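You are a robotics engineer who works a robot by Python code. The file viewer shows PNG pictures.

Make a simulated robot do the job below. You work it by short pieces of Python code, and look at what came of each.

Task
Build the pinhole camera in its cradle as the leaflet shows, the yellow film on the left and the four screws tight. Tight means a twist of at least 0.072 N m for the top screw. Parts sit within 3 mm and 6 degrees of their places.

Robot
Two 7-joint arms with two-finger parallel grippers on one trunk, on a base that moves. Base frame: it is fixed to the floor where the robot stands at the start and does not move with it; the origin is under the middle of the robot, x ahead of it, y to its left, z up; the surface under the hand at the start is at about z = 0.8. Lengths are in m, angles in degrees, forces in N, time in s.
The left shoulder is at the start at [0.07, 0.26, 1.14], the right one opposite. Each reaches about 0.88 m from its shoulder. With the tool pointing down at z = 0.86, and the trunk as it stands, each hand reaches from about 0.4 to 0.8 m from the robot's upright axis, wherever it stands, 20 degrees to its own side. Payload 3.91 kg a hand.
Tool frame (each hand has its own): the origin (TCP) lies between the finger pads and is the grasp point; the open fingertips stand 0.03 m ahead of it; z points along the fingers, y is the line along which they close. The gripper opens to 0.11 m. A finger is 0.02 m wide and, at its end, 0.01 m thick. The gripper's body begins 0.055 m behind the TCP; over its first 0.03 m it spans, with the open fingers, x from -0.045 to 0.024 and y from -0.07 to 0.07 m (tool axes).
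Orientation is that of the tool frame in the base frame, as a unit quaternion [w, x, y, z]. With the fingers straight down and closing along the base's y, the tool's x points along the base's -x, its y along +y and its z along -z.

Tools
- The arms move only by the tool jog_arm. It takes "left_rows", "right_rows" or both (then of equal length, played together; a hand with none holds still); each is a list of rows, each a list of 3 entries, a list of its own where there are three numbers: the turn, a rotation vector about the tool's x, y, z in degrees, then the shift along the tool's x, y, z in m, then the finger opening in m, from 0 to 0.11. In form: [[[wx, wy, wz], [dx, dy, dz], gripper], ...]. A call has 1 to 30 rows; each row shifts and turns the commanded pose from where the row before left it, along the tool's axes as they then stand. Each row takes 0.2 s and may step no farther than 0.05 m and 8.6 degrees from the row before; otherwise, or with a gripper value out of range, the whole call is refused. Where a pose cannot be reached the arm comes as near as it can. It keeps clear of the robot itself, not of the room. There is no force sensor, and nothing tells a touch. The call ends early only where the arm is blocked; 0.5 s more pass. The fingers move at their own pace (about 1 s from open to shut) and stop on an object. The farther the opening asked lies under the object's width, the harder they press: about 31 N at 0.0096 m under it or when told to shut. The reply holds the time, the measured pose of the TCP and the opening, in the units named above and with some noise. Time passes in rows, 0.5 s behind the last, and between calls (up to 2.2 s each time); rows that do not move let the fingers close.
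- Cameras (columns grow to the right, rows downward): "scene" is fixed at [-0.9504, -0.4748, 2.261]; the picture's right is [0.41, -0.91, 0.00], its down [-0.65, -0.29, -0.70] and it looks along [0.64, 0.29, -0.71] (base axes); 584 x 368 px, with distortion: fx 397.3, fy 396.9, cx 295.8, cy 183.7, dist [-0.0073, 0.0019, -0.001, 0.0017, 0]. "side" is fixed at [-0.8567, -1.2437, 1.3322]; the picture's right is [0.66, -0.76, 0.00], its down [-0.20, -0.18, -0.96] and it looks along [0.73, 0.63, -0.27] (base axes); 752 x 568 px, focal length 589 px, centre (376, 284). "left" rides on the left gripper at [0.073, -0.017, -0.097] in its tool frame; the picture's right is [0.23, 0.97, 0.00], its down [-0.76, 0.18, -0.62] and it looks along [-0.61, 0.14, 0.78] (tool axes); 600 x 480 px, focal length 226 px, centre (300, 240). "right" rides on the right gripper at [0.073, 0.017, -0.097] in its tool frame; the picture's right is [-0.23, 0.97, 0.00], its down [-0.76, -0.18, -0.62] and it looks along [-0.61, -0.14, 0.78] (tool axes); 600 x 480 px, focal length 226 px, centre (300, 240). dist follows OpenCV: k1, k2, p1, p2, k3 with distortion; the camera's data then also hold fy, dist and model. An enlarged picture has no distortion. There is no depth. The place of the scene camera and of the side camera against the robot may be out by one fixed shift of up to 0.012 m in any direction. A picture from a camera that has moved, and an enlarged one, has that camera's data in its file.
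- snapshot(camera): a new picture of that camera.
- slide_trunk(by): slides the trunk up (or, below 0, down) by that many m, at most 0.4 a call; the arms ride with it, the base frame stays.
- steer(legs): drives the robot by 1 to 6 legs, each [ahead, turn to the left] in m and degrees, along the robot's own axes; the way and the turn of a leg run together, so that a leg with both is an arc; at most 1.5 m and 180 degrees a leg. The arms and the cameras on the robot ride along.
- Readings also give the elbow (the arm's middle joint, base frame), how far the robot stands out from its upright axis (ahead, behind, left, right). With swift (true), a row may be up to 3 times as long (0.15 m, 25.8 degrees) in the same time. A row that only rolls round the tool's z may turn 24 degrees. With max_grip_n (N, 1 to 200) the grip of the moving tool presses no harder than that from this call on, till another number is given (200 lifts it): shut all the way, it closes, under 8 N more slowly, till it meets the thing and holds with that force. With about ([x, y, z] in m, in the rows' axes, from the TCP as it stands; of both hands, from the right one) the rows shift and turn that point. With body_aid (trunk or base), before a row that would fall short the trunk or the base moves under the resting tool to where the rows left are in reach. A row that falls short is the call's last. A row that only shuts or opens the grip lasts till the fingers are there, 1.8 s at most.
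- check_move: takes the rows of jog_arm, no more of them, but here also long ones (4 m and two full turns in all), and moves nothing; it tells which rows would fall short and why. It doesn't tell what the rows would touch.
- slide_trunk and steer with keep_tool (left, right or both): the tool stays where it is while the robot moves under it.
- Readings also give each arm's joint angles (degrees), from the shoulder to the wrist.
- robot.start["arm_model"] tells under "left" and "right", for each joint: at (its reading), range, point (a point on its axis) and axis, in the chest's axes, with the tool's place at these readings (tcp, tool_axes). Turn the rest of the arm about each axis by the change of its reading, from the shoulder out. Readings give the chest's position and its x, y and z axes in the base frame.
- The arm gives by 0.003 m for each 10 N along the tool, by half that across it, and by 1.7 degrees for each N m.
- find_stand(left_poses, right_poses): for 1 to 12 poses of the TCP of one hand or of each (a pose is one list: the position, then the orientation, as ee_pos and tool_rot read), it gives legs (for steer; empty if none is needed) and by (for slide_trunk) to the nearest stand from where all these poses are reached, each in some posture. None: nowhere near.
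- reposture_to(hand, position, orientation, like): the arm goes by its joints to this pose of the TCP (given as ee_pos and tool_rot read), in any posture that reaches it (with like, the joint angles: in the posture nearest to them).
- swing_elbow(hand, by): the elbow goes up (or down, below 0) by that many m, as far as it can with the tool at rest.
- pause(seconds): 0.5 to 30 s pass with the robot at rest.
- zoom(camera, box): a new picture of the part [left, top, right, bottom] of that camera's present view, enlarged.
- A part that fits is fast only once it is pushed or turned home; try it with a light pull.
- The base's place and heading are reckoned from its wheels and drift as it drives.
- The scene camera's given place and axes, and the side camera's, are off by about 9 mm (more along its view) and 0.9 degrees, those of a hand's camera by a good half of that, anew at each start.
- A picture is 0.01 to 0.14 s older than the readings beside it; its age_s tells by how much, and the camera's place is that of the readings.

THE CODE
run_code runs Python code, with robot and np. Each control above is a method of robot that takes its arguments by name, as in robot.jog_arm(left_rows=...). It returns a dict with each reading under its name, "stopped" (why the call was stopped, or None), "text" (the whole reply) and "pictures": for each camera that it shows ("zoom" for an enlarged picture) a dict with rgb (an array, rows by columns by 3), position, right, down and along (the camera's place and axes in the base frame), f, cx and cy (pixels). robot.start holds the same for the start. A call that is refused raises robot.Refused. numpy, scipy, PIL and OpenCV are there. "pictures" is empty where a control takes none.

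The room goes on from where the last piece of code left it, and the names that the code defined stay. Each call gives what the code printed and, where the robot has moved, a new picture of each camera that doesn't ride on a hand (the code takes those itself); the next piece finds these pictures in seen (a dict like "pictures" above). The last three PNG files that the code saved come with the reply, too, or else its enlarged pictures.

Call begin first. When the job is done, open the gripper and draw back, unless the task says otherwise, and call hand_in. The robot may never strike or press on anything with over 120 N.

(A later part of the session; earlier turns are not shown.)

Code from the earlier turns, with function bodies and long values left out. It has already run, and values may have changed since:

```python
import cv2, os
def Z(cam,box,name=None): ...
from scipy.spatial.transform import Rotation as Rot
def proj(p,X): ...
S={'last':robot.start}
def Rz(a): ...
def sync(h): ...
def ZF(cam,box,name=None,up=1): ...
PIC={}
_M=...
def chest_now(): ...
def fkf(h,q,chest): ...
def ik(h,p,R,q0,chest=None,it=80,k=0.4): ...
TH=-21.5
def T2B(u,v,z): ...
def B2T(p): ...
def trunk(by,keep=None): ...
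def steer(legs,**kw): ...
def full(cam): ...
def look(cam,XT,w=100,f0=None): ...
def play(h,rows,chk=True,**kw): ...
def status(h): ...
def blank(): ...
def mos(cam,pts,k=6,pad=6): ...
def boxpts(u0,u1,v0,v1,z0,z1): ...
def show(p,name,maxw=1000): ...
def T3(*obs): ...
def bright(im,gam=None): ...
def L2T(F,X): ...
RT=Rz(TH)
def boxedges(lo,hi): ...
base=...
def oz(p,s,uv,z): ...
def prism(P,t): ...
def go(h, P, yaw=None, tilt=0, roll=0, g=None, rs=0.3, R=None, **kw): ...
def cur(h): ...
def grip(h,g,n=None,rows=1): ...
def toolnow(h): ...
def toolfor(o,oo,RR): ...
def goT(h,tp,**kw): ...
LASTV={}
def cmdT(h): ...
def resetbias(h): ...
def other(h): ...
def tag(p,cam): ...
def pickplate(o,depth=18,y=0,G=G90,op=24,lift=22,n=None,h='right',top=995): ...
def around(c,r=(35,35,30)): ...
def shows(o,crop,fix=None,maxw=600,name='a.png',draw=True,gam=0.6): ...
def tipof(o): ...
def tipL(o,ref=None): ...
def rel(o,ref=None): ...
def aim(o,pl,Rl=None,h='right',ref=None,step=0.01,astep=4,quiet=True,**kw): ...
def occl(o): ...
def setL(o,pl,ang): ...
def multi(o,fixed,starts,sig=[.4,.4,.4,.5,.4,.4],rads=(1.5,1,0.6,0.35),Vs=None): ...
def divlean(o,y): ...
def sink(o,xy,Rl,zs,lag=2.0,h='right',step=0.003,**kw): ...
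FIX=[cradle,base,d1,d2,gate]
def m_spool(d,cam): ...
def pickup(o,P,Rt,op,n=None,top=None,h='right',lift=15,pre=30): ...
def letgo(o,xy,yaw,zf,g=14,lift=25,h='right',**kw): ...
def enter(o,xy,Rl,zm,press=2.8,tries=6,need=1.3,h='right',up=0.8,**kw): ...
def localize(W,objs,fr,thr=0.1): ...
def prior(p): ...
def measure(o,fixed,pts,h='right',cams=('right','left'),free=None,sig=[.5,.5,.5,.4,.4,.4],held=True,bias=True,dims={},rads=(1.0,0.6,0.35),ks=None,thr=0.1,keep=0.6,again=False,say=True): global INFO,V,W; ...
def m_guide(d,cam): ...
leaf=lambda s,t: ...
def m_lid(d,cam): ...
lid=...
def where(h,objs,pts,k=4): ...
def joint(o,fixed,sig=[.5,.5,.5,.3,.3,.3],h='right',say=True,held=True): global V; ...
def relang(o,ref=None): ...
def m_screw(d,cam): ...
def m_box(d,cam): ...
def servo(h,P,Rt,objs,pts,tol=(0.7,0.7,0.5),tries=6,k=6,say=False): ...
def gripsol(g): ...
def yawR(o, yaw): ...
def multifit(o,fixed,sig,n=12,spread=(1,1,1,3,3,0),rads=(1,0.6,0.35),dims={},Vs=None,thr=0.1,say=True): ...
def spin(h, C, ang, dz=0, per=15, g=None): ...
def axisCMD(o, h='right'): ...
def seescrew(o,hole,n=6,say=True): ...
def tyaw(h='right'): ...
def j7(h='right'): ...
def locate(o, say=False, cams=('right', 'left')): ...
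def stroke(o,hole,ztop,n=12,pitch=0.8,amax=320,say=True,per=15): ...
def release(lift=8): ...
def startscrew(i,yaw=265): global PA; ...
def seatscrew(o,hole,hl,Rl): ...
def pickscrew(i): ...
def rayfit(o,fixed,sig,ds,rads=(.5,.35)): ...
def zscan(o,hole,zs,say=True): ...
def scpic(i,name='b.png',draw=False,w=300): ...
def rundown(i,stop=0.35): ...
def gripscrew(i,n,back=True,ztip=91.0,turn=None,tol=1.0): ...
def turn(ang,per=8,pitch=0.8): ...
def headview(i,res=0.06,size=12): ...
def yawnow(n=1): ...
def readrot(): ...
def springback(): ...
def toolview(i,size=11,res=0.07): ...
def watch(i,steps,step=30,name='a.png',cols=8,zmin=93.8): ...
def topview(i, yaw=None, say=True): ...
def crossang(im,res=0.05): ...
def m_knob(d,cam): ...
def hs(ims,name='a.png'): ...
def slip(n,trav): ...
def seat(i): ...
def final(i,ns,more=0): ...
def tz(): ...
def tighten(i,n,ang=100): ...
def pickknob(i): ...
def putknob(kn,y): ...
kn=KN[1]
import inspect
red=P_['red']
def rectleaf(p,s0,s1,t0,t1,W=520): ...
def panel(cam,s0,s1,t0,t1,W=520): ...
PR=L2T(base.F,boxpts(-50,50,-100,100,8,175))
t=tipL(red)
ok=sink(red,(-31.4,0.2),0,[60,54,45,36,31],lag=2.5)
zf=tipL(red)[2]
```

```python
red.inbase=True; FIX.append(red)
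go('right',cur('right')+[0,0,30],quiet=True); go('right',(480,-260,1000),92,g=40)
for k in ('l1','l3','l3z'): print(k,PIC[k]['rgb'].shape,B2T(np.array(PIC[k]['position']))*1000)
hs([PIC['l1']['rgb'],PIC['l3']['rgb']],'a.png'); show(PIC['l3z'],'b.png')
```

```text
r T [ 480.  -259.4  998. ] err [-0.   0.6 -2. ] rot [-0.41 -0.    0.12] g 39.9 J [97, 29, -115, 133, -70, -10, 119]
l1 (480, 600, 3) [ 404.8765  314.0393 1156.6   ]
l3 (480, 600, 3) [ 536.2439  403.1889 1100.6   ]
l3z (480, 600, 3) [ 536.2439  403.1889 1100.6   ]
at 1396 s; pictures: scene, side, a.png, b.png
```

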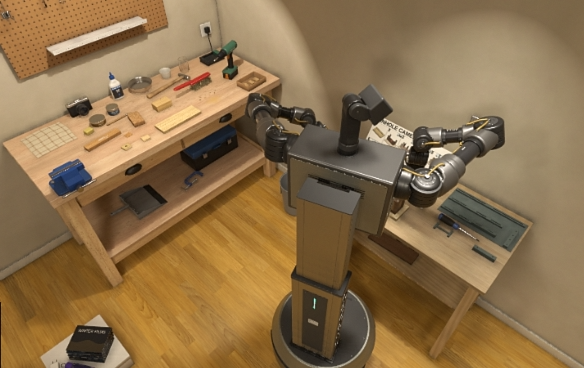

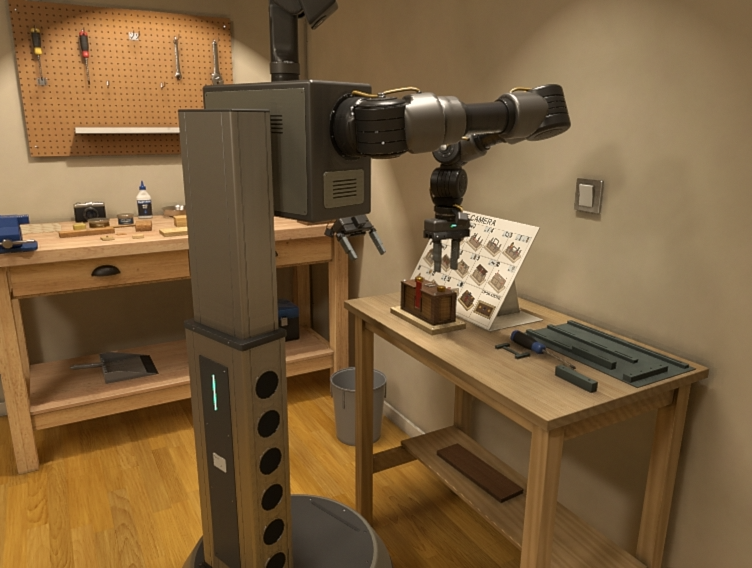

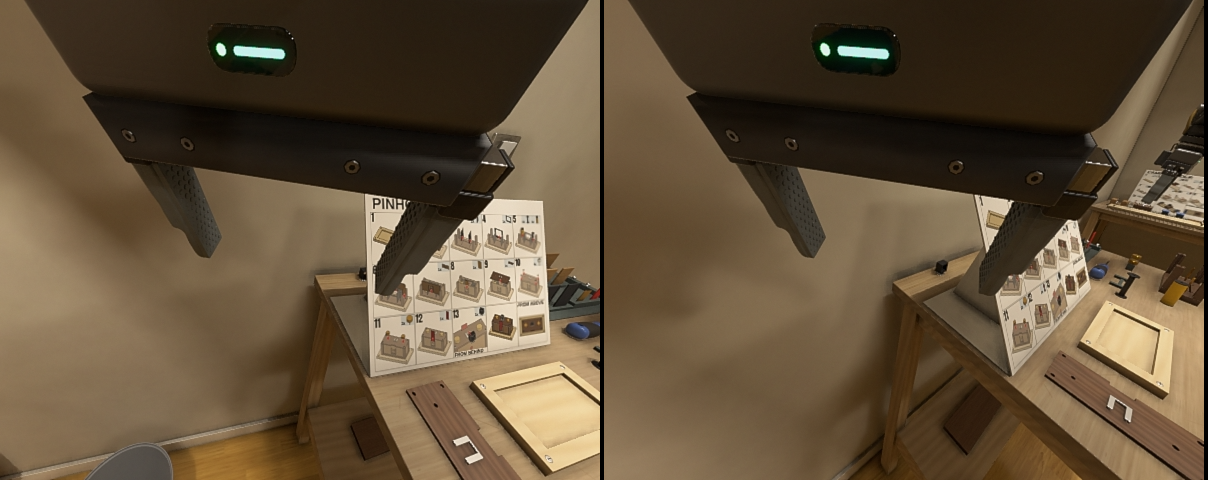

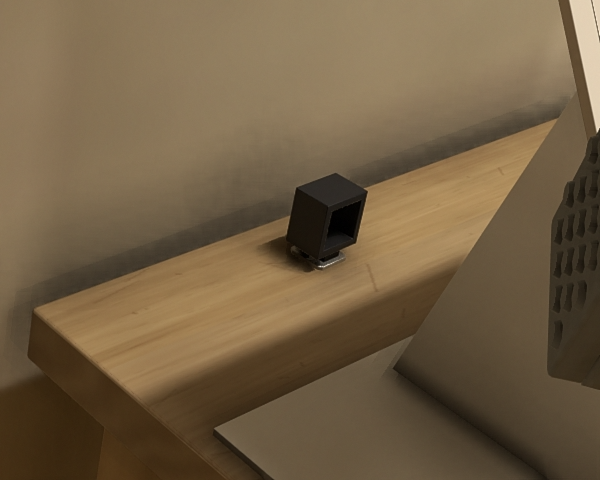

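```python
def armT(h,q=None,chest=None):
    q=S['last'][h+'_joint angles'] if q is None else q
    p,R,pts,_=fkf(h,np.array(q,float),chest or chest_now()); return np.array([B2T(x)*1000 for x in list(pts)+[p]]).round(0)
print(armT('left'))
print(S['last']['text'])
go('left',(450,200,1030),-60,42,quiet=True); go('left',(640,260,1010),-50,42)
print(armT('left'))
f0=full('left'); PIC['v1']=f0; z=look('left',np.array([840,25,815])/1000,100,f0); PIC['v1z']=z
hs([f0['rgb'],z['rgb']])
```

```text
[[  48.   -2. 1319.]
 [  22.   65. 1319.]
 [  66.  168. 1299.]
 [ 195.  394. 1242.]
 [ 363.  251. 1165.]
 [ 385.  206. 1105.]
 [ 396.  171. 1065.]
 [ 424.   85.  964.]]
time: 1396.3
left_ee_pos: [0.4275, -0.0765, 0.9638]
left_tool_rot: [0.247, 0.68, 0.639, -0.26]
left_opening: 0.1101
left_joint angles: [75.9, 44.5, -102.2, 110.1, -36.4, 5.5, 56.8]
left_elbow: [0.326, 0.2952, 1.2425]
right_ee_pos: [0.3515, -0.4173, 0.998]
right_tool_rot: [-0.003, -0.578, 0.816, -0.002]
right_opening: 0.0399
right_joint angles: [97.4, 29.4, -115.3, 132.7, -69.7, -9.5, 119.3]
right_elbow: [0.3836, -0.6299, 1.349]
right joints allow a turn about the tool's z of: [50.0, -290.0]
trunk travel left (down, up): [-0.835, 0.105]
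robot x, y, heading: [-0.0286, -0.2085, -0.0]
stands out: [0.526, 0.284, 0.577, 0.496]
chest position: [-0.0266, -0.2078, 1.3192]
chest axes: [[1.0, -0.0028, -0.0005], [0.0028, 1.0, -0.0004], [0.0005, 0.0004, 1.0]]
l T [ 641.1  259.5 1008.5] err [ 1.1 -0.5 -1.5] rot [-0.17  0.37 -0.18] g 110.1 J [83, 27, -102, 50, -43, 34, 54]
[[  49.   -4. 1319.]
 [  23.   64. 1319.]
 [  97.  149. 1308.]
 [ 293.  327. 1273.]
 [ 518.  354. 1216.]
 [ 560.  357. 1150.]
 [ 583.  329. 1109.]
 [ 641.  259. 1009.]]
at 1400 s; pictures: scene, side, a.png
```

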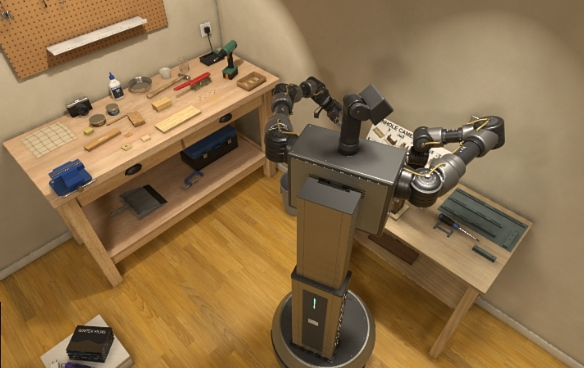

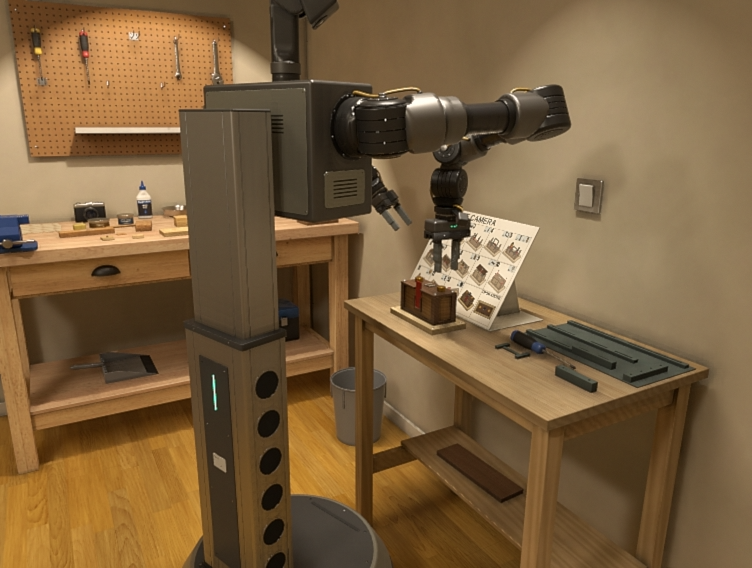

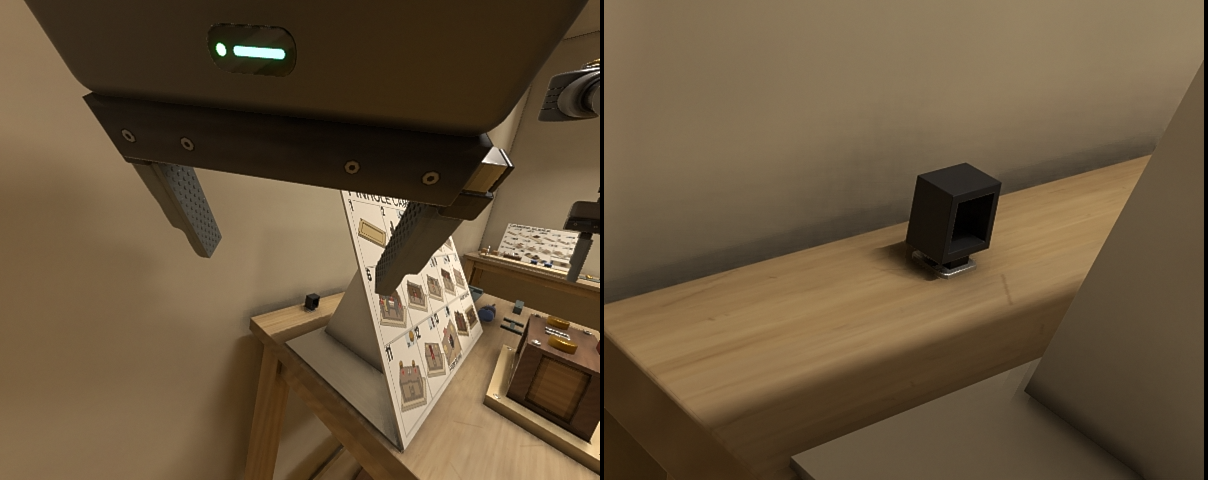

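```python
z=PIC['v1z']; f0=PIC['v1']
for n,uv,zz in [('foot near',(336,278),800),('foot right',(372,268),800),('foot left',(308,256),800),('edge L',(0,304),800),('edge R',(545,156),800),('plate corner',(187,459),803),('prop foot',(423,388),803)]:
    print(n,oz(z,1,uv,zz))
for n,uv,zz in [('table corner',(251,319),800),('plate corner',(284,341),803),('leaf bl',(402,448),800)]:
    print(n,oz(f0,1,uv,zz))
go('left',(600,230,1120),-35,25)
f1=full('left'); PIC['v2']=f1; z2=look('left',np.array([840,25,815])/1000,100,f1); PIC['v2z']=z2
hs([f1['rgb'],z2['rgb']])
```

```text
foot near [834.9  10.1 800. ]
foot right [834.6  -7.7 800. ]
foot left [851.1   9.  800. ]
edge L [868.9 125.4 800. ]
edge R [ 876.2 -162.5  800. ]
plate corner [776.7 121.  803. ]
prop foot [769.7  35.2 803. ]
table corner [864.2 134.4 800. ]
plate corner [780.6 120.4 803. ]
leaf bl [587.6 111.4 800. ]
l T [ 599.8  231.3 1119.8] err [-0.2  1.3 -0.2] rot [ 0.19  0.05 -0.07] g 110.1 J [99, 31, -99, 76, -63, 12, 83]
at 1401 s; pictures: scene, side, a.png
```

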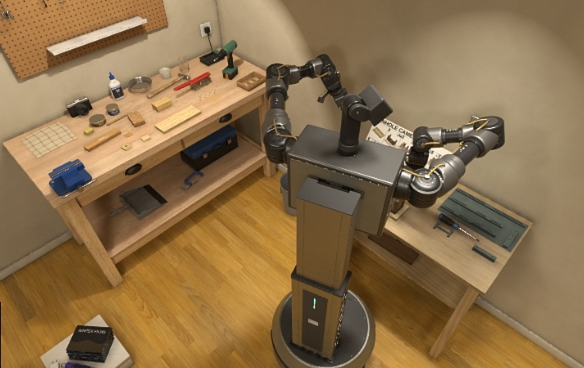

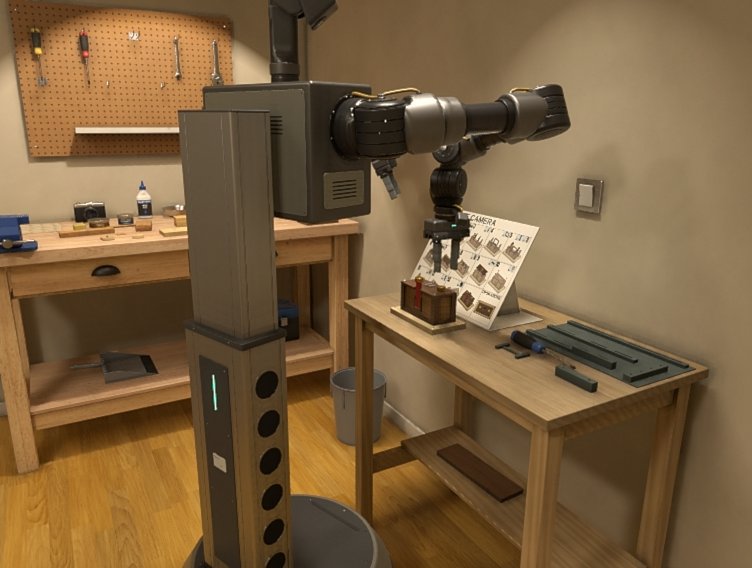

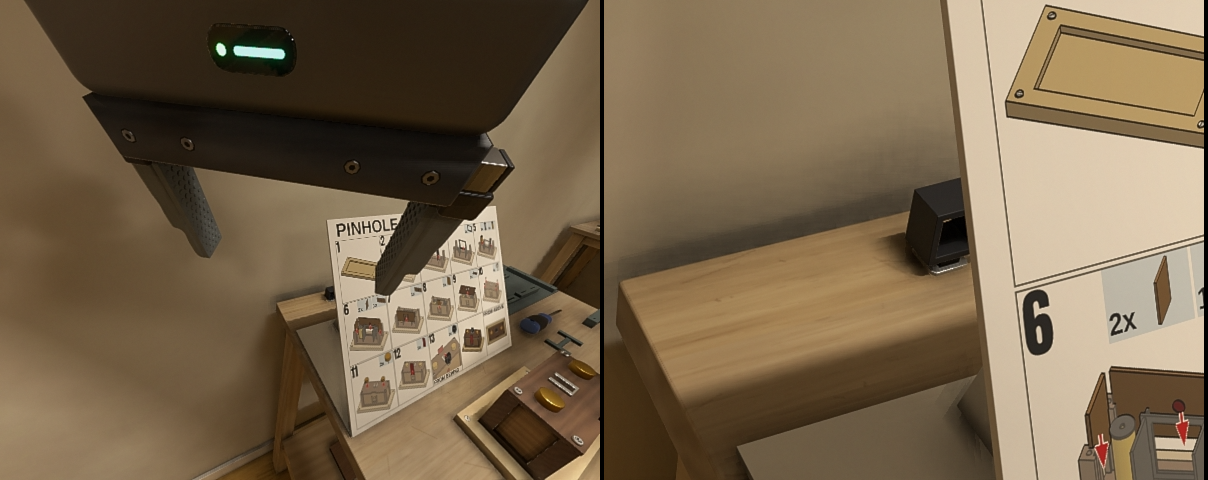

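```python
za=ZF('left',[180,400,330,480]); za=tag(za,'left')
zb=Z('side',[320,340,440,460]); zc=Z('scene',[200,20,360,240])
hs([za['rgb'],cv2.resize(zb['rgb'],None,fx=1,fy=1)],'a.png'); show(zc,'b.png')
print(za['rgb'].shape,zb['rgb'].shape,zc['rgb'].shape); blank()
```

```text
(480, 600, 3) (568, 752, 3) (372, 584, 3)
at 1401 s; pictures: a.png, b.png, z.png
```

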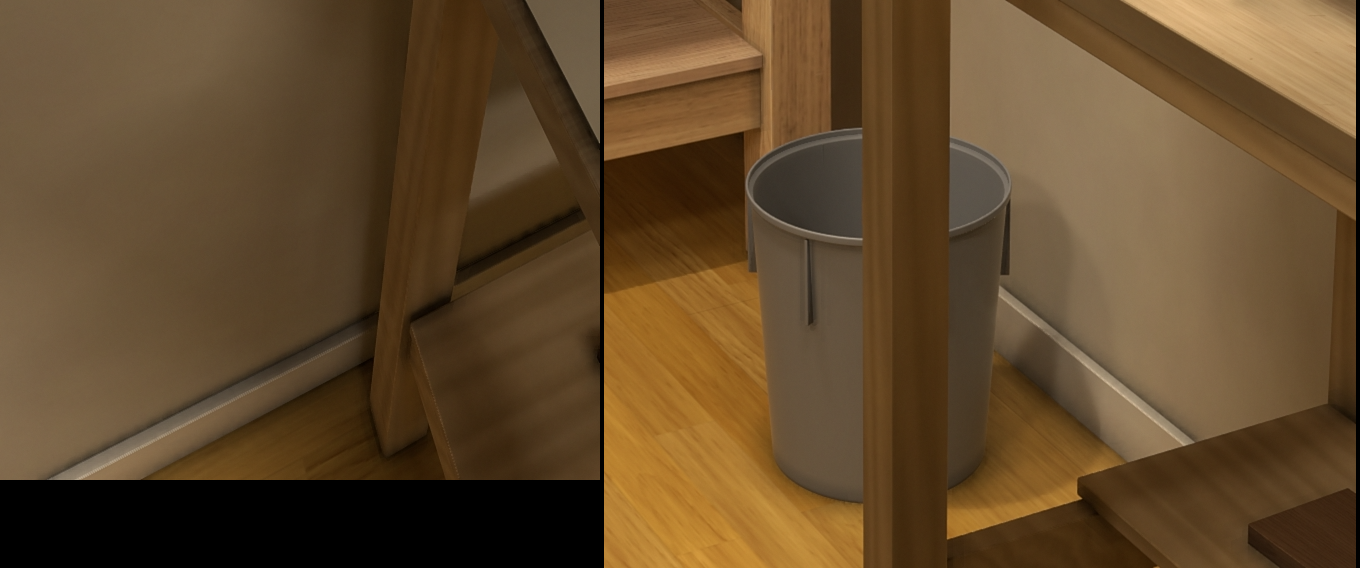

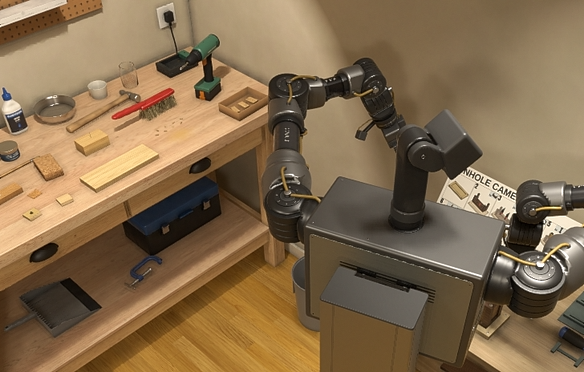

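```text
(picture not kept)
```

```python
for n,p,uv,zz in [('skirt floor',za,(150,477),0),('skirt floor',za,(372,358),0),('leg',za,(388,456),0),('skirt s',zb,(396,352),0),('skirt s',zb,(520,461),0),('bin L',zb,(168,455),0),('bin R',zb,(380,455),0),('bin front',zb,(270,503),0),('bench leg',zc,(275,265),0)]:
    print(n,oz(p,1,uv,zz))
for zz in (70,80,90): print('skirt top',zz,oz(za,1,(50,478),zz),oz(za,1,(376,313),zz),oz(zb,1,(398,286),zz),oz(zb,1,(590,441),zz))
s=seen['side']; print('table front corners',oz(s,1,(345,300),800),oz(s,1,(548,421),800),oz(s,1,(708,369),800)); print('legs',oz(s,1,(365,521),0))
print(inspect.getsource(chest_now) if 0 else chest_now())
print(_M['left'][5])
```

```text
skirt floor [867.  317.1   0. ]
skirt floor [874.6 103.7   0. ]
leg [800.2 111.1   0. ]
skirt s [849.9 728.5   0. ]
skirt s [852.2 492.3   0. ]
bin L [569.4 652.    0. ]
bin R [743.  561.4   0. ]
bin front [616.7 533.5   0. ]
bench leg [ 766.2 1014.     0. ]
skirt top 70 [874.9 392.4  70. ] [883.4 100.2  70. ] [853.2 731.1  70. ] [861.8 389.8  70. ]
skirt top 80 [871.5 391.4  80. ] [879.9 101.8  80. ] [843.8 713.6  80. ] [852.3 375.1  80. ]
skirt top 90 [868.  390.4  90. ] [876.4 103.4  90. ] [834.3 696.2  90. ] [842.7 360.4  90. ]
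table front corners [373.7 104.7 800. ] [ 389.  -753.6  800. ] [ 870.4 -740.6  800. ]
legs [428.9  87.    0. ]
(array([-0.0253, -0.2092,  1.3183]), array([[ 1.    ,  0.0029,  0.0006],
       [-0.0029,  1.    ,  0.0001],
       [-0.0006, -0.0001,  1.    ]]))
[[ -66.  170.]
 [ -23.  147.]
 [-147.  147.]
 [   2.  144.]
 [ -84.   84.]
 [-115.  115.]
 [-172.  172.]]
at 1401 s; pictures: none, as the robot has not moved
```

```python
grip('right',48)
go('left',(500,180,1080),-60,42,quiet=True); go('left',(470,60,1090),-90,65,g=48)
PT,RTt=toolnow('right')
p=mos('left',(PT+boxpts(-110,110,-100,100,-260,40)@RTt.T)/1000,3)
def toolplane(p,tp,ax,val,a0,a1,b0,b1,res=0.4):
    # ax=0: plane x=val, picture right=y, down=z ; ax=1: plane y=val, right=x, down=z
    a=np.arange(a0,a1,res); b=np.arange(b0,b1,res); A,B=np.meshgrid(a,b)
    L=np.stack([np.full_like(A,val),A,B],-1) if ax==0 else np.stack([A,np.full_like(A,val),B],-1)
    X=(tp[0]+L@tp[1].T)@Rz(TH).T/1000; uv=(proj(p,X)-0.5).astype(np.float32)
    im=bright(cv2.remap(p['rgb'],uv[...,0],uv[...,1],cv2.INTER_CUBIC),0.55).copy()
    for g in range(int(np.ceil(a0/20)*20),a1,20):
        j=int((g-a0)/res); cv2.putText(im,str(g),(j-10,12),0,0.35,(0,255,255),1)
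        for k in range(int(np.ceil(b0/20)*20),b1,20): cv2.circle(im,(j,int((k-b0)/res)),1,(0,255,255),-1)
    for k in range(int(np.ceil(b0/20)*20),b1,20): cv2.putText(im,str(k),(0,int((k-b0)/res)+4),0,0.35,(0,255,255),1)
    return im
hs([toolplane(p,(PT,RTt),0,-40,-100,100,-260,40),toolplane(p,(PT,RTt),0,0,-100,100,-260,40)])
```

```text
right opening 47.7
l T [ 467.3   60.1 1088.6] err [-2.7  0.1 -1.4] rot [-0.08 -0.3   0.13] g 47.7 J [78, 40, -92, 96, -38, 42, 48]
at 1405 s; pictures: scene, side, z.png, a.png
```

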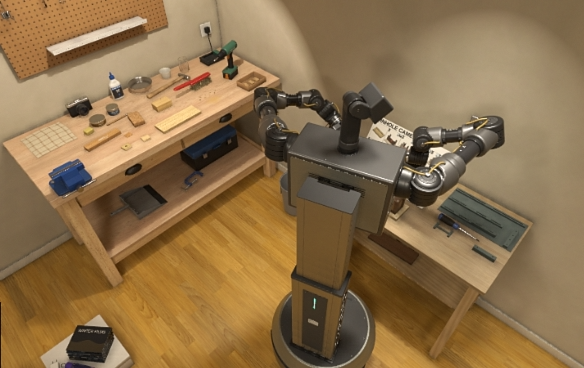

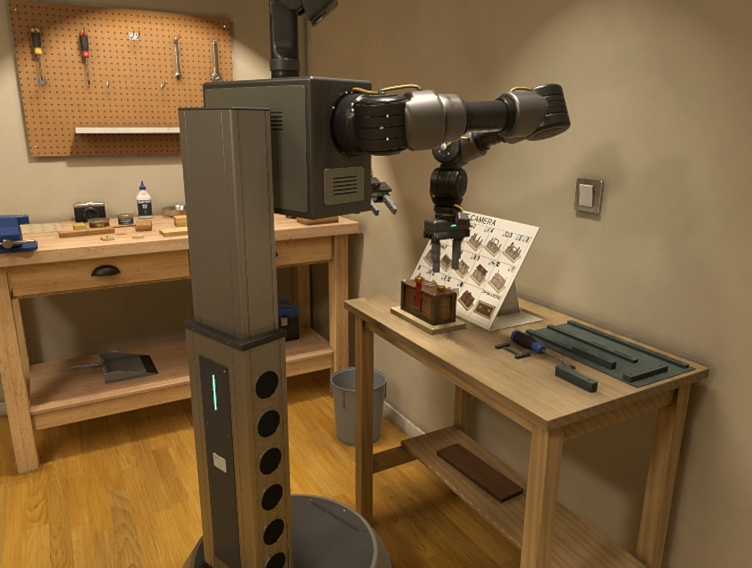

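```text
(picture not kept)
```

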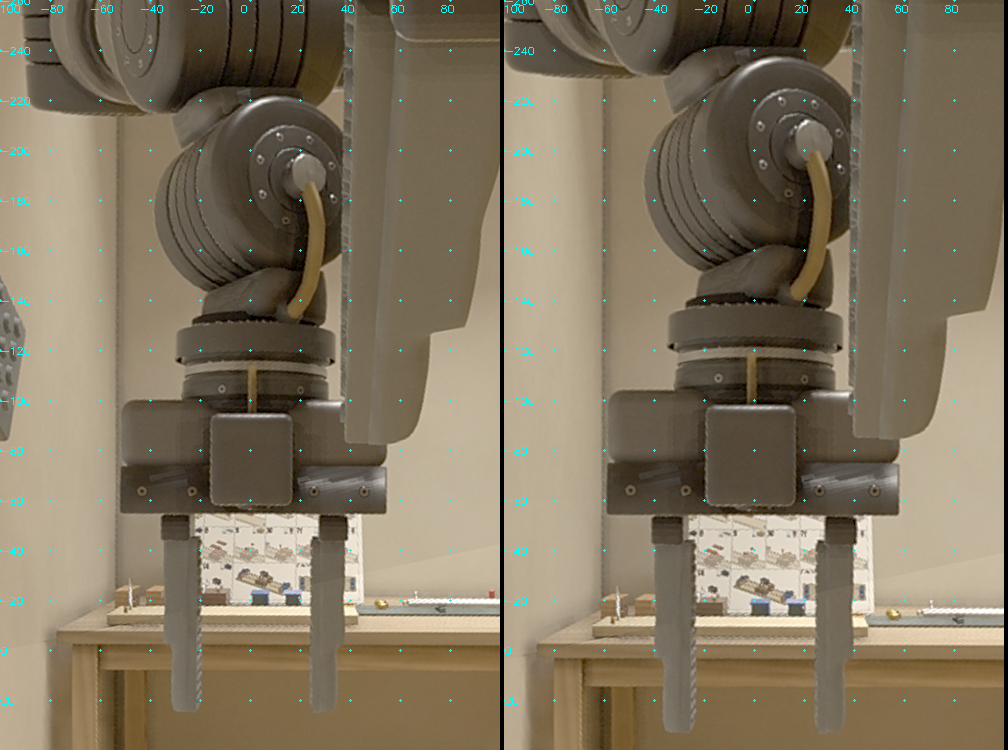

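```python
def slant(al,be):
    back=np.array([-np.sin(np.radians(al))*np.sin(np.radians(be)),np.cos(np.radians(al))*np.sin(np.radians(be)),np.cos(np.radians(be))])
    z=-back; x=np.array([0,0,1.])-z*z[2]; x/=np.linalg.norm(x); return np.column_stack([x,np.cross(z,x),z])
def chestT(u,v,hd,z): return (T2B(u,v,z)/1000,Rz(TH+hd))
Rs=slant(24,58); VF=np.array([843,1,822.]); Pp=VF-Rs[:,2]*24
print(Rs.round(2),Pp)
q0=np.array(S['last']['left_joint angles']); q0[6]-=180
for st in [(60,50,-25,1250),(60,50,-25,1180),(60,120,-25,1250),(70,150,-15,1200),(60,100,-35,1250)]:
    ch=chestT(*st); print(st)
    for P,R in [(Pp,Rs),(Pp+[-60,170,70],Rs),(np.array([500,50,840.]),slant(60,58))]:
        q,e,m=ik('left',T2B(*P)/1000,RT@R,q0,ch); a=armT('left',q,ch); print('  ',q.round(0),round(e,4),round(m),'sh',a[1],'el',a[3],'wr',a[5])
```

```text
[[ 0.22 -0.91  0.34]
 [-0.48 -0.41 -0.77]
 [ 0.85  0.   -0.53]] [834.7216  19.5935 834.7181]
(60, 50, -25, 1250)
   [  58.   40.  -84.   60.  -12.   14. -115.] 0.0 57 sh [ 233.  256. 1250.] el [ 565.  344. 1088.] wr [769. 167. 935.]
   [  56.   69.  -84.   88.  -11.   15. -113.] 0.0 56 sh [ 233.  256. 1250.] el [ 503.  509. 1161.] wr [ 709.  337. 1005.]
   [   3.   30.  -71.  128.   75.  -47. -172.] 0.0847 0 sh [ 233.  256. 1250.] el [329. 392. 908.] wr [360. 131. 941.]
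(60, 50, -25, 1180)
   [  64.   46.  -83.   71.  -18.    9. -111.] 0.0 61 sh [ 233.  256. 1180.] el [ 573.  372. 1056.] wr [769. 167. 935.]
   [  64.   74.  -82.   94.  -19.   13. -109.] 0.0 50 sh [ 233.  256. 1180.] el [ 496.  525. 1123.] wr [ 709.  337. 1005.]
   [ -19.  -23.   24.  141.  -40.  -59. -172.] 0.0573 0 sh [ 233.  256. 1180.] el [ 97. 170. 837.] wr [377. 169. 936.]
(60, 120, -25, 1250)
   [  60.   31.  -84.   53.  -13.   11. -115.] 0.0 51 sh [ 233.  326. 1250.] el [ 572.  356. 1081.] wr [769. 167. 935.]
   [  57.   62.  -83.   89.  -13.    7. -112.] 0.0 55 sh [ 233.  326. 1250.] el [ 526.  544. 1144.] wr [ 709.  337. 1005.]
   [  14.   20.  -81.  121.   84.  -51. -172.] 0.1025 0 sh [ 233.  326. 1250.] el [362. 376. 896.] wr [359. 126. 943.]
(70, 150, -15, 1200)
   [  68.   14.  -88.   43.  -19.   13. -114.] 0.0 37 sh [ 205.  383. 1200.] el [ 556.  351. 1059.] wr [769. 167. 935.]
   [  68.   47.  -83.   86.  -24.    4. -109.] 0.0 58 sh [ 205.  383. 1200.] el [ 523.  562. 1097.] wr [ 709.  337. 1005.]
   [  20.    4.  -80.  119.   84.  -59. -172.] 0.1755 0 sh [ 205.  383. 1200.] el [334. 348. 845.] wr [358. 118. 951.]
(60, 100, -35, 1250)
   [  53.   50.  -82.   69.   -7.    7. -111.] 0.0 61 sh [ 267.  273. 1250.] el [ 598.  372. 1094.] wr [769. 167. 935.]
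   [  51.   79.  -87.   96.    0.    9. -108.] 0.0 48 sh [ 267.  273. 1250.] el [ 542.  527. 1186.] wr [ 709.  337. 1005.]
   [  -8.   21.  -56.  129.   76.  -43. -172.] 0.1374 0 sh [ 267.  273. 1250.] el [307. 384. 889.] wr [360. 131. 941.]
at 1405 s; pictures: none, as the robot has not moved
```

```python
go('right',(460,-270,1070),92,quiet=True); go('left',(460,90,1150),-75,50,quiet=True)
print(armT('left')[[3,5,7]],armT('right')[[3,5,7]])
steer([[0,66.5],[0.26,0]])
steer([[0,-113]])
print(armT('left'),armT('right'))
```

```text
[[ 191.  405. 1324.]
 [ 422.  232. 1273.]
 [ 460.   91. 1151.]] [[ 577. -455. 1423.]
 [ 461. -271. 1259.]
 [ 461. -271. 1069.]]
base [0.0803, 0.0274, 66.2] T [0.0647 0.0549 0.    ]
base [0.0771, 0.0268, -47.8] T [0.0619 0.0532 0.    ]
[[ 211.  193. 1324.]
 [ 244.  258. 1324.]
 [ 350.  298. 1324.]
 [ 609.  362. 1323.]
 [ 635.  129. 1327.]
 [ 634.   74. 1273.]
 [ 612.   38. 1237.]
 [ 556.  -49. 1151.]] [[  44. -143. 1324.]
 [  11. -208. 1324.]
 [  69. -300. 1357.]
 [ 230. -502. 1424.]
 [ 291. -293. 1338.]
 [ 289. -293. 1260.]
 [ 289. -293. 1205.]
 [ 289. -293. 1070.]]
at 1418 s; pictures: scene, side
```

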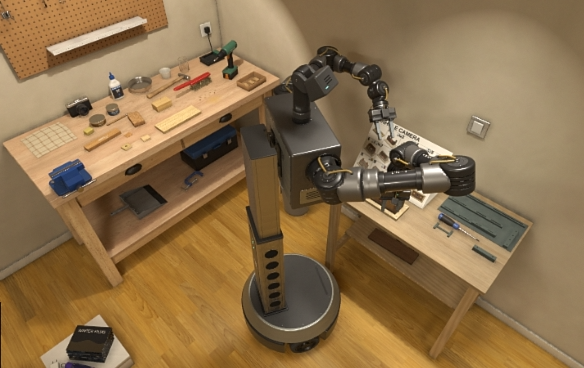

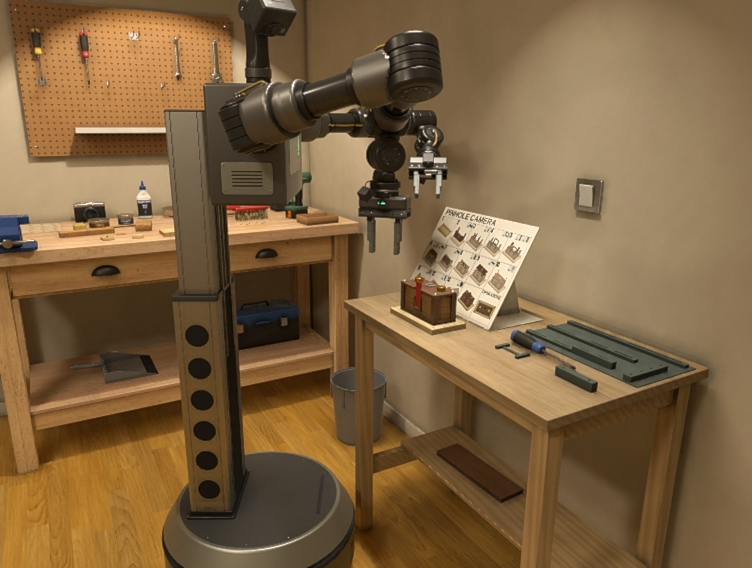

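```python
LASTV.clear(); resetbias('left'); resetbias('right')
go('left',(620,200,1160),-90,55,quiet=True); go('left',(690,300,1130),-70,55)
trunk(-0.085,keep='right'); sync('left'); sync('right')
status('left'); print(armT('left'))
Pn,Rn=cmdT('left'); print(Rot.from_matrix(Rn.T@Rs).as_rotvec(degrees=True))
```

```text
l T [ 689.1  297.6 1129.1] err [-0.9 -2.4 -0.9] rot [-0.08  0.06  0.08] g 47.7 J [76, 98, -85, 111, -30, 24, 70]
chest [0.08, 0.0282, 1.237]
l T [ 691.1  298.4 1045.5] err [0. 0. 0.] rot [0. 0. 0.] g 47.7 J [76, 98, -86, 110, -30, 24, 70]
[[ 211.  193. 1237.]
 [ 243.  257. 1237.]
 [ 280.  365. 1241.]
 [ 395.  605. 1244.]
 [ 591.  484. 1204.]
 [ 636.  445. 1155.]
 [ 652.  403. 1123.]
 [ 690.  299. 1046.]]
[ -4.5231   4.973  177.8172]
at 1423 s; pictures: scene, side
```

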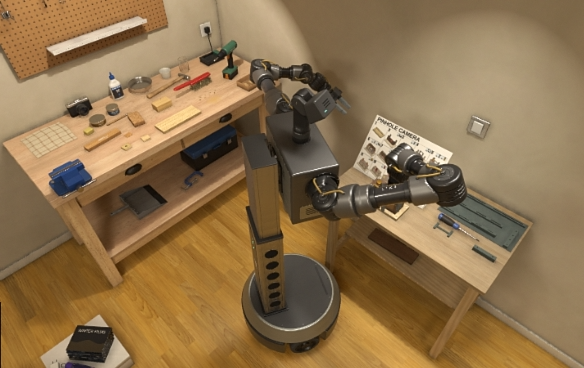

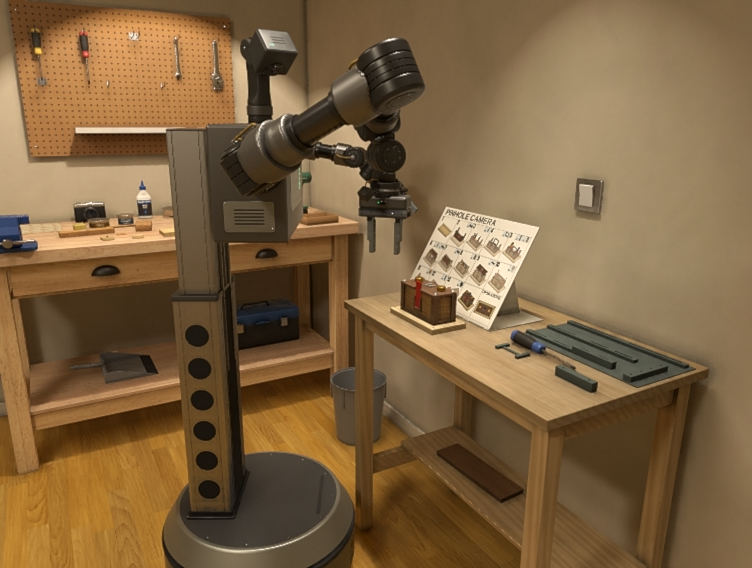

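```python
go('left',(740,250,940),-70,55,step=0.03)
fa=full('left'); za=look('left',VF/1000,70,fa)
play('left',[[[0,0,-15],[0,0,0],0.048]]*12); status('left')
goT('left',(Pp+[-70,170,70],Rs),step=0.03)
fb=full('left'); zb=look('left',VF/1000,70,fb)
hs([fa['rgb'],za['rgb']],'a.png'); hs([fb['rgb'][::-1,::-1],zb['rgb'][::-1,::-1]],'b.png'); print(armT('left')); blank()
```

```text
l T [737.6 250.9 938.4] err [-2.4  0.9 -1.6] rot [-0.02 -0.07 -0.02] g 47.7 J [66, 83, -93, 98, -15, 20, 66]
Traceback (most recent call last):
  File "code158", line 3, in <module>
    play('left',[[[0,0,-15],[0,0,0],0.048]]*12); status('left')
    ~~~~^^^^^^^^^^^^^^^^^^^^^^^^^^^^^^^^^^^^^^^
  File "code25", line 9, in play
    if 'every row is in reach' not in c['text']: raise Halt(c['text'])
                                                 ^^^^^^^^^^^^^^^^^^^^^
Halt: left hand would fall short: row 10, 11, 12 (row 10: joint 5, 7 at its end (1 is at the shoulder); short by 0.002 m and 17.0 degrees; another posture of the arm reaches the last pose; with body_aid the robot looks for a place from which the rows are in reach)
at 1425 s; pictures: scene, side, 8973_zoom.png
```

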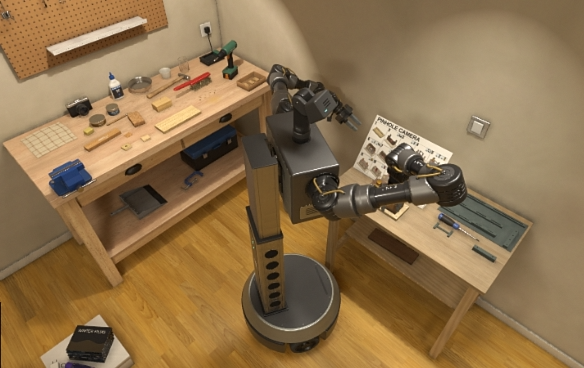

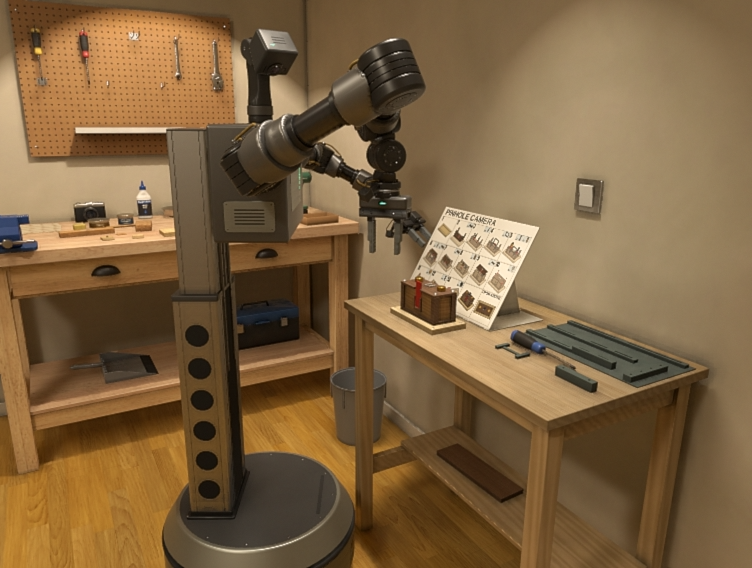

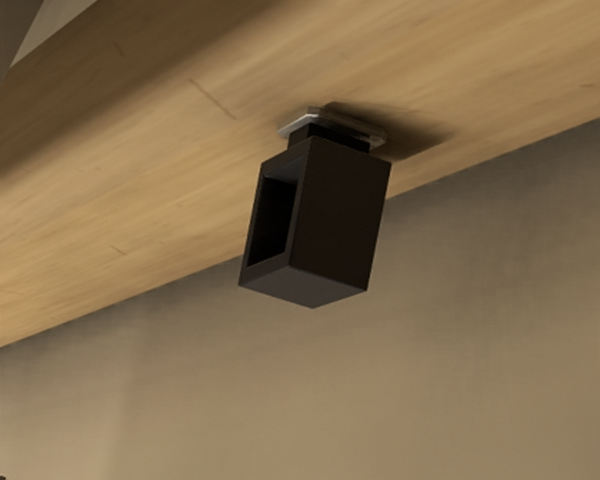

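```python
play('left',[[[0,0,15],[0,0,0],0.048]]*12); status('left')
goT('left',(Pp+[-70,170,70],Rs),step=0.03)
fb=full('left'); zb=look('left',VF/1000,70,fb)
hs([fa['rgb'],za['rgb']],'a.png'); hs([fb['rgb'][::-1,::-1],zb['rgb'][::-1,::-1]],'b.png'); print(armT('left')); blank()
```

```text
l T [739.1 249.2 938.6] err [-0.2 -1.  -0.9] rot [ 0.32  0.18 -0.34] g 47.7 J [69, 83, -96, 98, -15, 20, -114]
l T [764.7 188.4 906.2] err [-0.  -1.2  1.5] rot [ 0.02  0.07 -0.22] g 47.7 J [67, 73, -100, 94, -4, 13, -109]
[[ 211.  193. 1236.]
 [ 243.  257. 1236.]
 [ 319.  341. 1223.]
 [ 513.  517. 1176.]
 [ 661.  385. 1050.]
 [ 700.  336. 1005.]
 [ 719.  293.  976.]
 [ 765.  188.  904.]]
at 1429 s; pictures: scene, side, a.png, b.png, z.png
```

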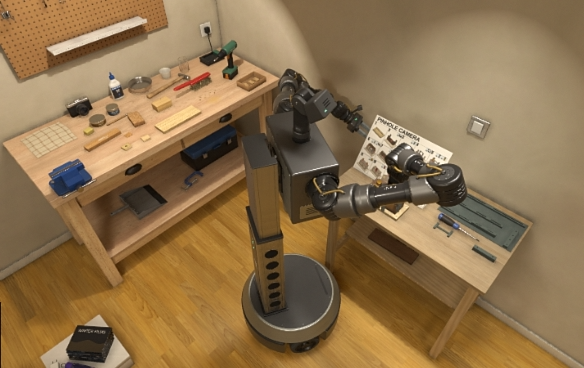

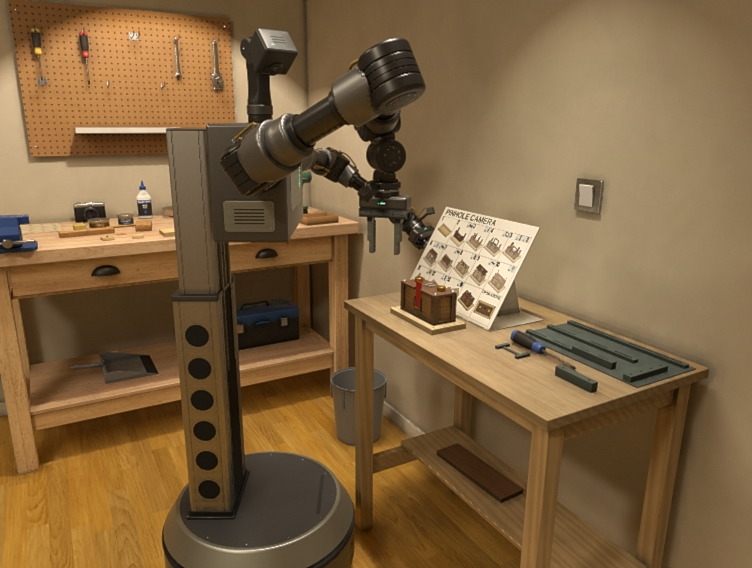

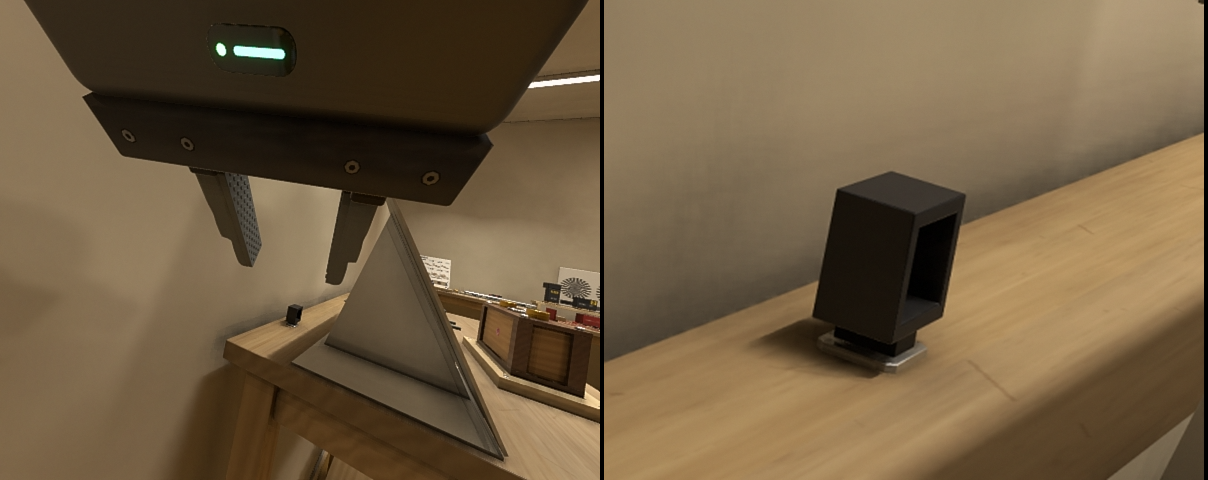

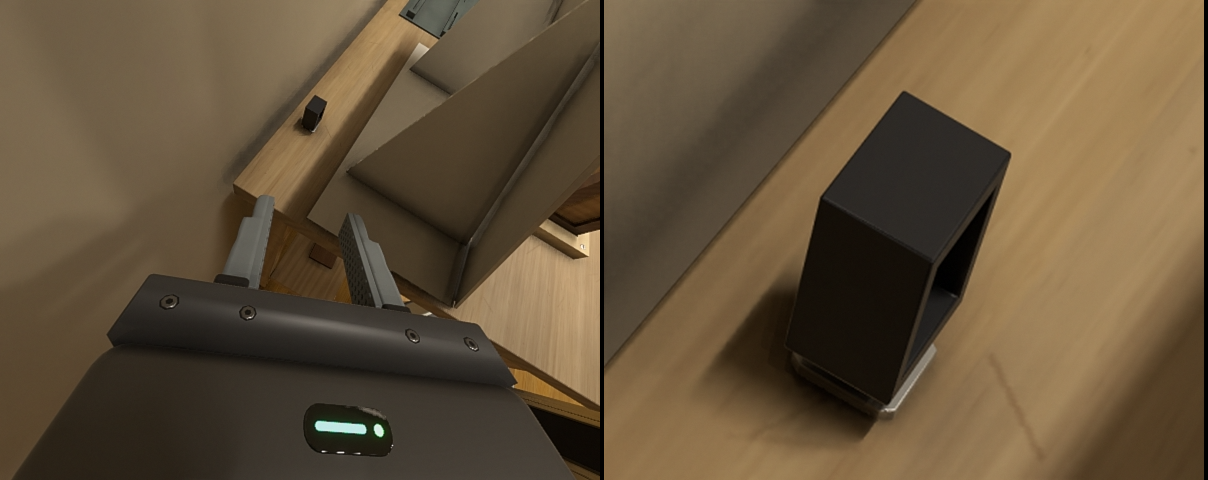

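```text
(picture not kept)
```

```python
fl=lambda uv:(600-uv[0],480-uv[1])
C=[]
for n,a,b in [('near wall',(234,189),(218,198)),('far wall',(287,172),(300,92)),('far rob',(361,194),(406,154)),('near rob',(313,214),(329,260)),('bot near rob',(292,343),(290,403)),('bot near wall',(209,316),(182,347))]:
    X=T3((za,1,a),(zb,1,fl(b))); C.append(X[0]); print(n,X)
for n,a,b in [('table corner',(225,340),(234,184)),('plate corner',(292,361),(308,216)),('prop foot',(325,343),(347,172)),('prop front',(469,398),(467,245)),('leaf bl',(503,457),(454,305))]:
    print(n,T3((fa,1,a),(fb,1,fl(b))))
# prop's edge on the plane v=const
def onv(p,uv,v):
    c=B2T(np.array(p['position']))*1000; X=oz(p,1,uv,0 if True else 0); d=X-c; return (c+d*(v-c[1])/d[1]).round(1)
vp=T3((fa,1,(325,343)),(fb,1,fl((347,172))))[0][1]
for uv in [(450,100),(520,52),(590,3)]: print('prop edge',onv(fb,fl(uv),vp))
print('table edge',oz(zb,1,fl((2,366)),800),oz(zb,1,fl((316,1)),800))
```

```text
near wall (array([852.8,  15.2, 832.5]), [0.66, 0.66])
far wall (array([854.3, -10.6, 832.3]), [0.73, 0.73])
far rob (array([836.7, -11.2, 832.6]), [0.72, 0.72])
near rob (array([835.3,  13.5, 832.3]), [0.58, 0.58])
bot near rob (array([834.6,  13.3, 806.8]), [0.67, 0.67])
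bot near wall (array([852.7,  15.5, 806.9]), [0.71, 0.71])
table corner (array([870.3, 134.8, 799.1]), [1.89, 1.89])
plate corner (array([780.1, 119.3, 802.5]), [1.05, 1.05])
prop foot (array([770. ,  38.6, 804.8]), [0.64, 0.64])
prop front (array([596.1,  34. , 804.4]), [1.56, 1.56])
leaf bl (array([587.3, 112.8, 800.5]), [1.61, 1.61])
prop edge [733.5  38.6 927.2]
prop edge [721.7  38.6 965.6]
prop edge [714.4  38.6 990.7]
table edge [873.7  30.2 800. ] [876.4 -72.4 800. ]
at 1429 s; pictures: none, as the robot has not moved
```

```python
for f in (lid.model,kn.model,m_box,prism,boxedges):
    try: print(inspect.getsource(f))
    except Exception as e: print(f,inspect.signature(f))
print(lid.d)
Rs=slant(24,58); VF=np.array([844.7,1.7,821.]); Pp=VF-Rs[:,2]*20
goT('left',(Pp-Rs[:,2]*120,Rs),g=42,step=0.02); goT('left',(Pp-Rs[:,2]*55,Rs),step=0.015)
fc=full('left'); zc=look('left',VF/1000,110,fc)
hs([fc['rgb'][::-1,::-1],zc['rgb'][::-1,::-1]],'b.png'); print(armT('left')); blank()
```

```text
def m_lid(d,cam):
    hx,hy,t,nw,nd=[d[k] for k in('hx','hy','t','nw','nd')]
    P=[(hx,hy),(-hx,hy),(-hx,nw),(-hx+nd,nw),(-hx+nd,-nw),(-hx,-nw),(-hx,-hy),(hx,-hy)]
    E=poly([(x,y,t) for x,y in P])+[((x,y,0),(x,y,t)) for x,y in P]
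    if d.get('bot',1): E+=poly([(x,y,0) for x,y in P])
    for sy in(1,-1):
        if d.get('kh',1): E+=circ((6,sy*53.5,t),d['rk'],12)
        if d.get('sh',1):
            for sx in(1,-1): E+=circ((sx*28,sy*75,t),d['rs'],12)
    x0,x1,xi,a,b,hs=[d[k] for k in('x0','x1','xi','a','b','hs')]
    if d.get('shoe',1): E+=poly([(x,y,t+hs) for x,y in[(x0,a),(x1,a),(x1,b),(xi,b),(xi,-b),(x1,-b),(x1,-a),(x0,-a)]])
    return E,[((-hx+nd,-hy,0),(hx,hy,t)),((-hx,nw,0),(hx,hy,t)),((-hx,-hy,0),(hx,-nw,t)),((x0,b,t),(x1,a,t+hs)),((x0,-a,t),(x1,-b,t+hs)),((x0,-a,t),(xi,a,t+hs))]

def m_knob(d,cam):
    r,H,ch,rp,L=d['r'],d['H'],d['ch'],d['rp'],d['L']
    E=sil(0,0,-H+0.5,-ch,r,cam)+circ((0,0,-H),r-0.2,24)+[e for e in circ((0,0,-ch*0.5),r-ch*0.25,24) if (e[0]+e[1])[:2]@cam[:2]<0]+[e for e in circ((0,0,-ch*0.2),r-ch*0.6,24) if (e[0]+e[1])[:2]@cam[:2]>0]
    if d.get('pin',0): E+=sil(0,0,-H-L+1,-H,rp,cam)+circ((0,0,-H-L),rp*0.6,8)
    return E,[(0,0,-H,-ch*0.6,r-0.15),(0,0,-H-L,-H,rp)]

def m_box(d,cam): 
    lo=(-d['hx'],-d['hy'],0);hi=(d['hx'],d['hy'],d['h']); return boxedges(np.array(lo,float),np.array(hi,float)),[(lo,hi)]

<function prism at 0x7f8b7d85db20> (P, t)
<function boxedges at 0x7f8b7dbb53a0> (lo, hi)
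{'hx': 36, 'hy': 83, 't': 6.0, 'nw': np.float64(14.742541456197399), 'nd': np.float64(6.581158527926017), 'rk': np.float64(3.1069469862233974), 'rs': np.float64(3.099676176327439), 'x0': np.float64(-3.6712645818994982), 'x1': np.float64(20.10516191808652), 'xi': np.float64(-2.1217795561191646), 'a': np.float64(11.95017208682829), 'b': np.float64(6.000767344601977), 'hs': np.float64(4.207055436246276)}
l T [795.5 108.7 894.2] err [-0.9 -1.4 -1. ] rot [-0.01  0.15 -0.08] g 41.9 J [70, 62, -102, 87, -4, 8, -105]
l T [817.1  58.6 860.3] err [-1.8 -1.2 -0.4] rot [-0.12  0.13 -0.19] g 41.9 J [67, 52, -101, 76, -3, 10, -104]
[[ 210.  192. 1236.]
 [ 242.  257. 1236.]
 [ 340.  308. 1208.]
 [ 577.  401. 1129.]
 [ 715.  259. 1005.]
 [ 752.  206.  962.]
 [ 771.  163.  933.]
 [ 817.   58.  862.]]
at 1433 s; pictures: scene, side, b.png, z.png
```

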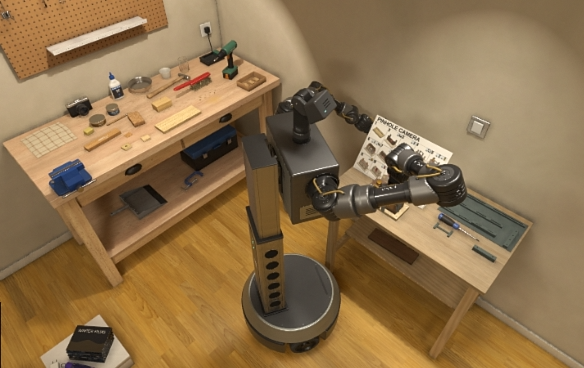

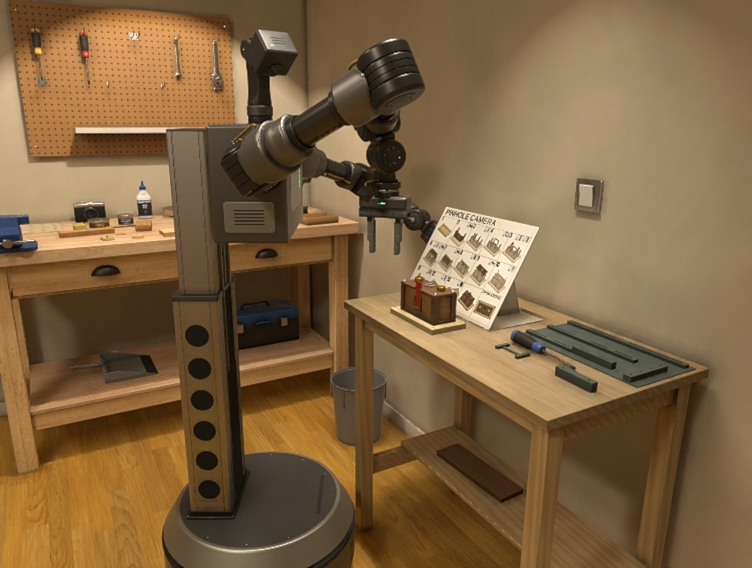

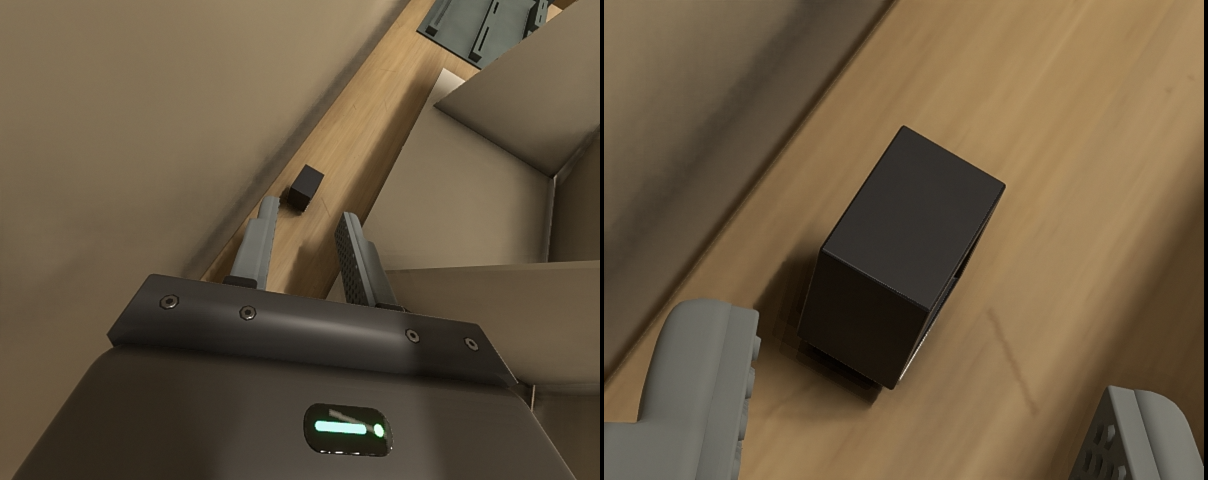

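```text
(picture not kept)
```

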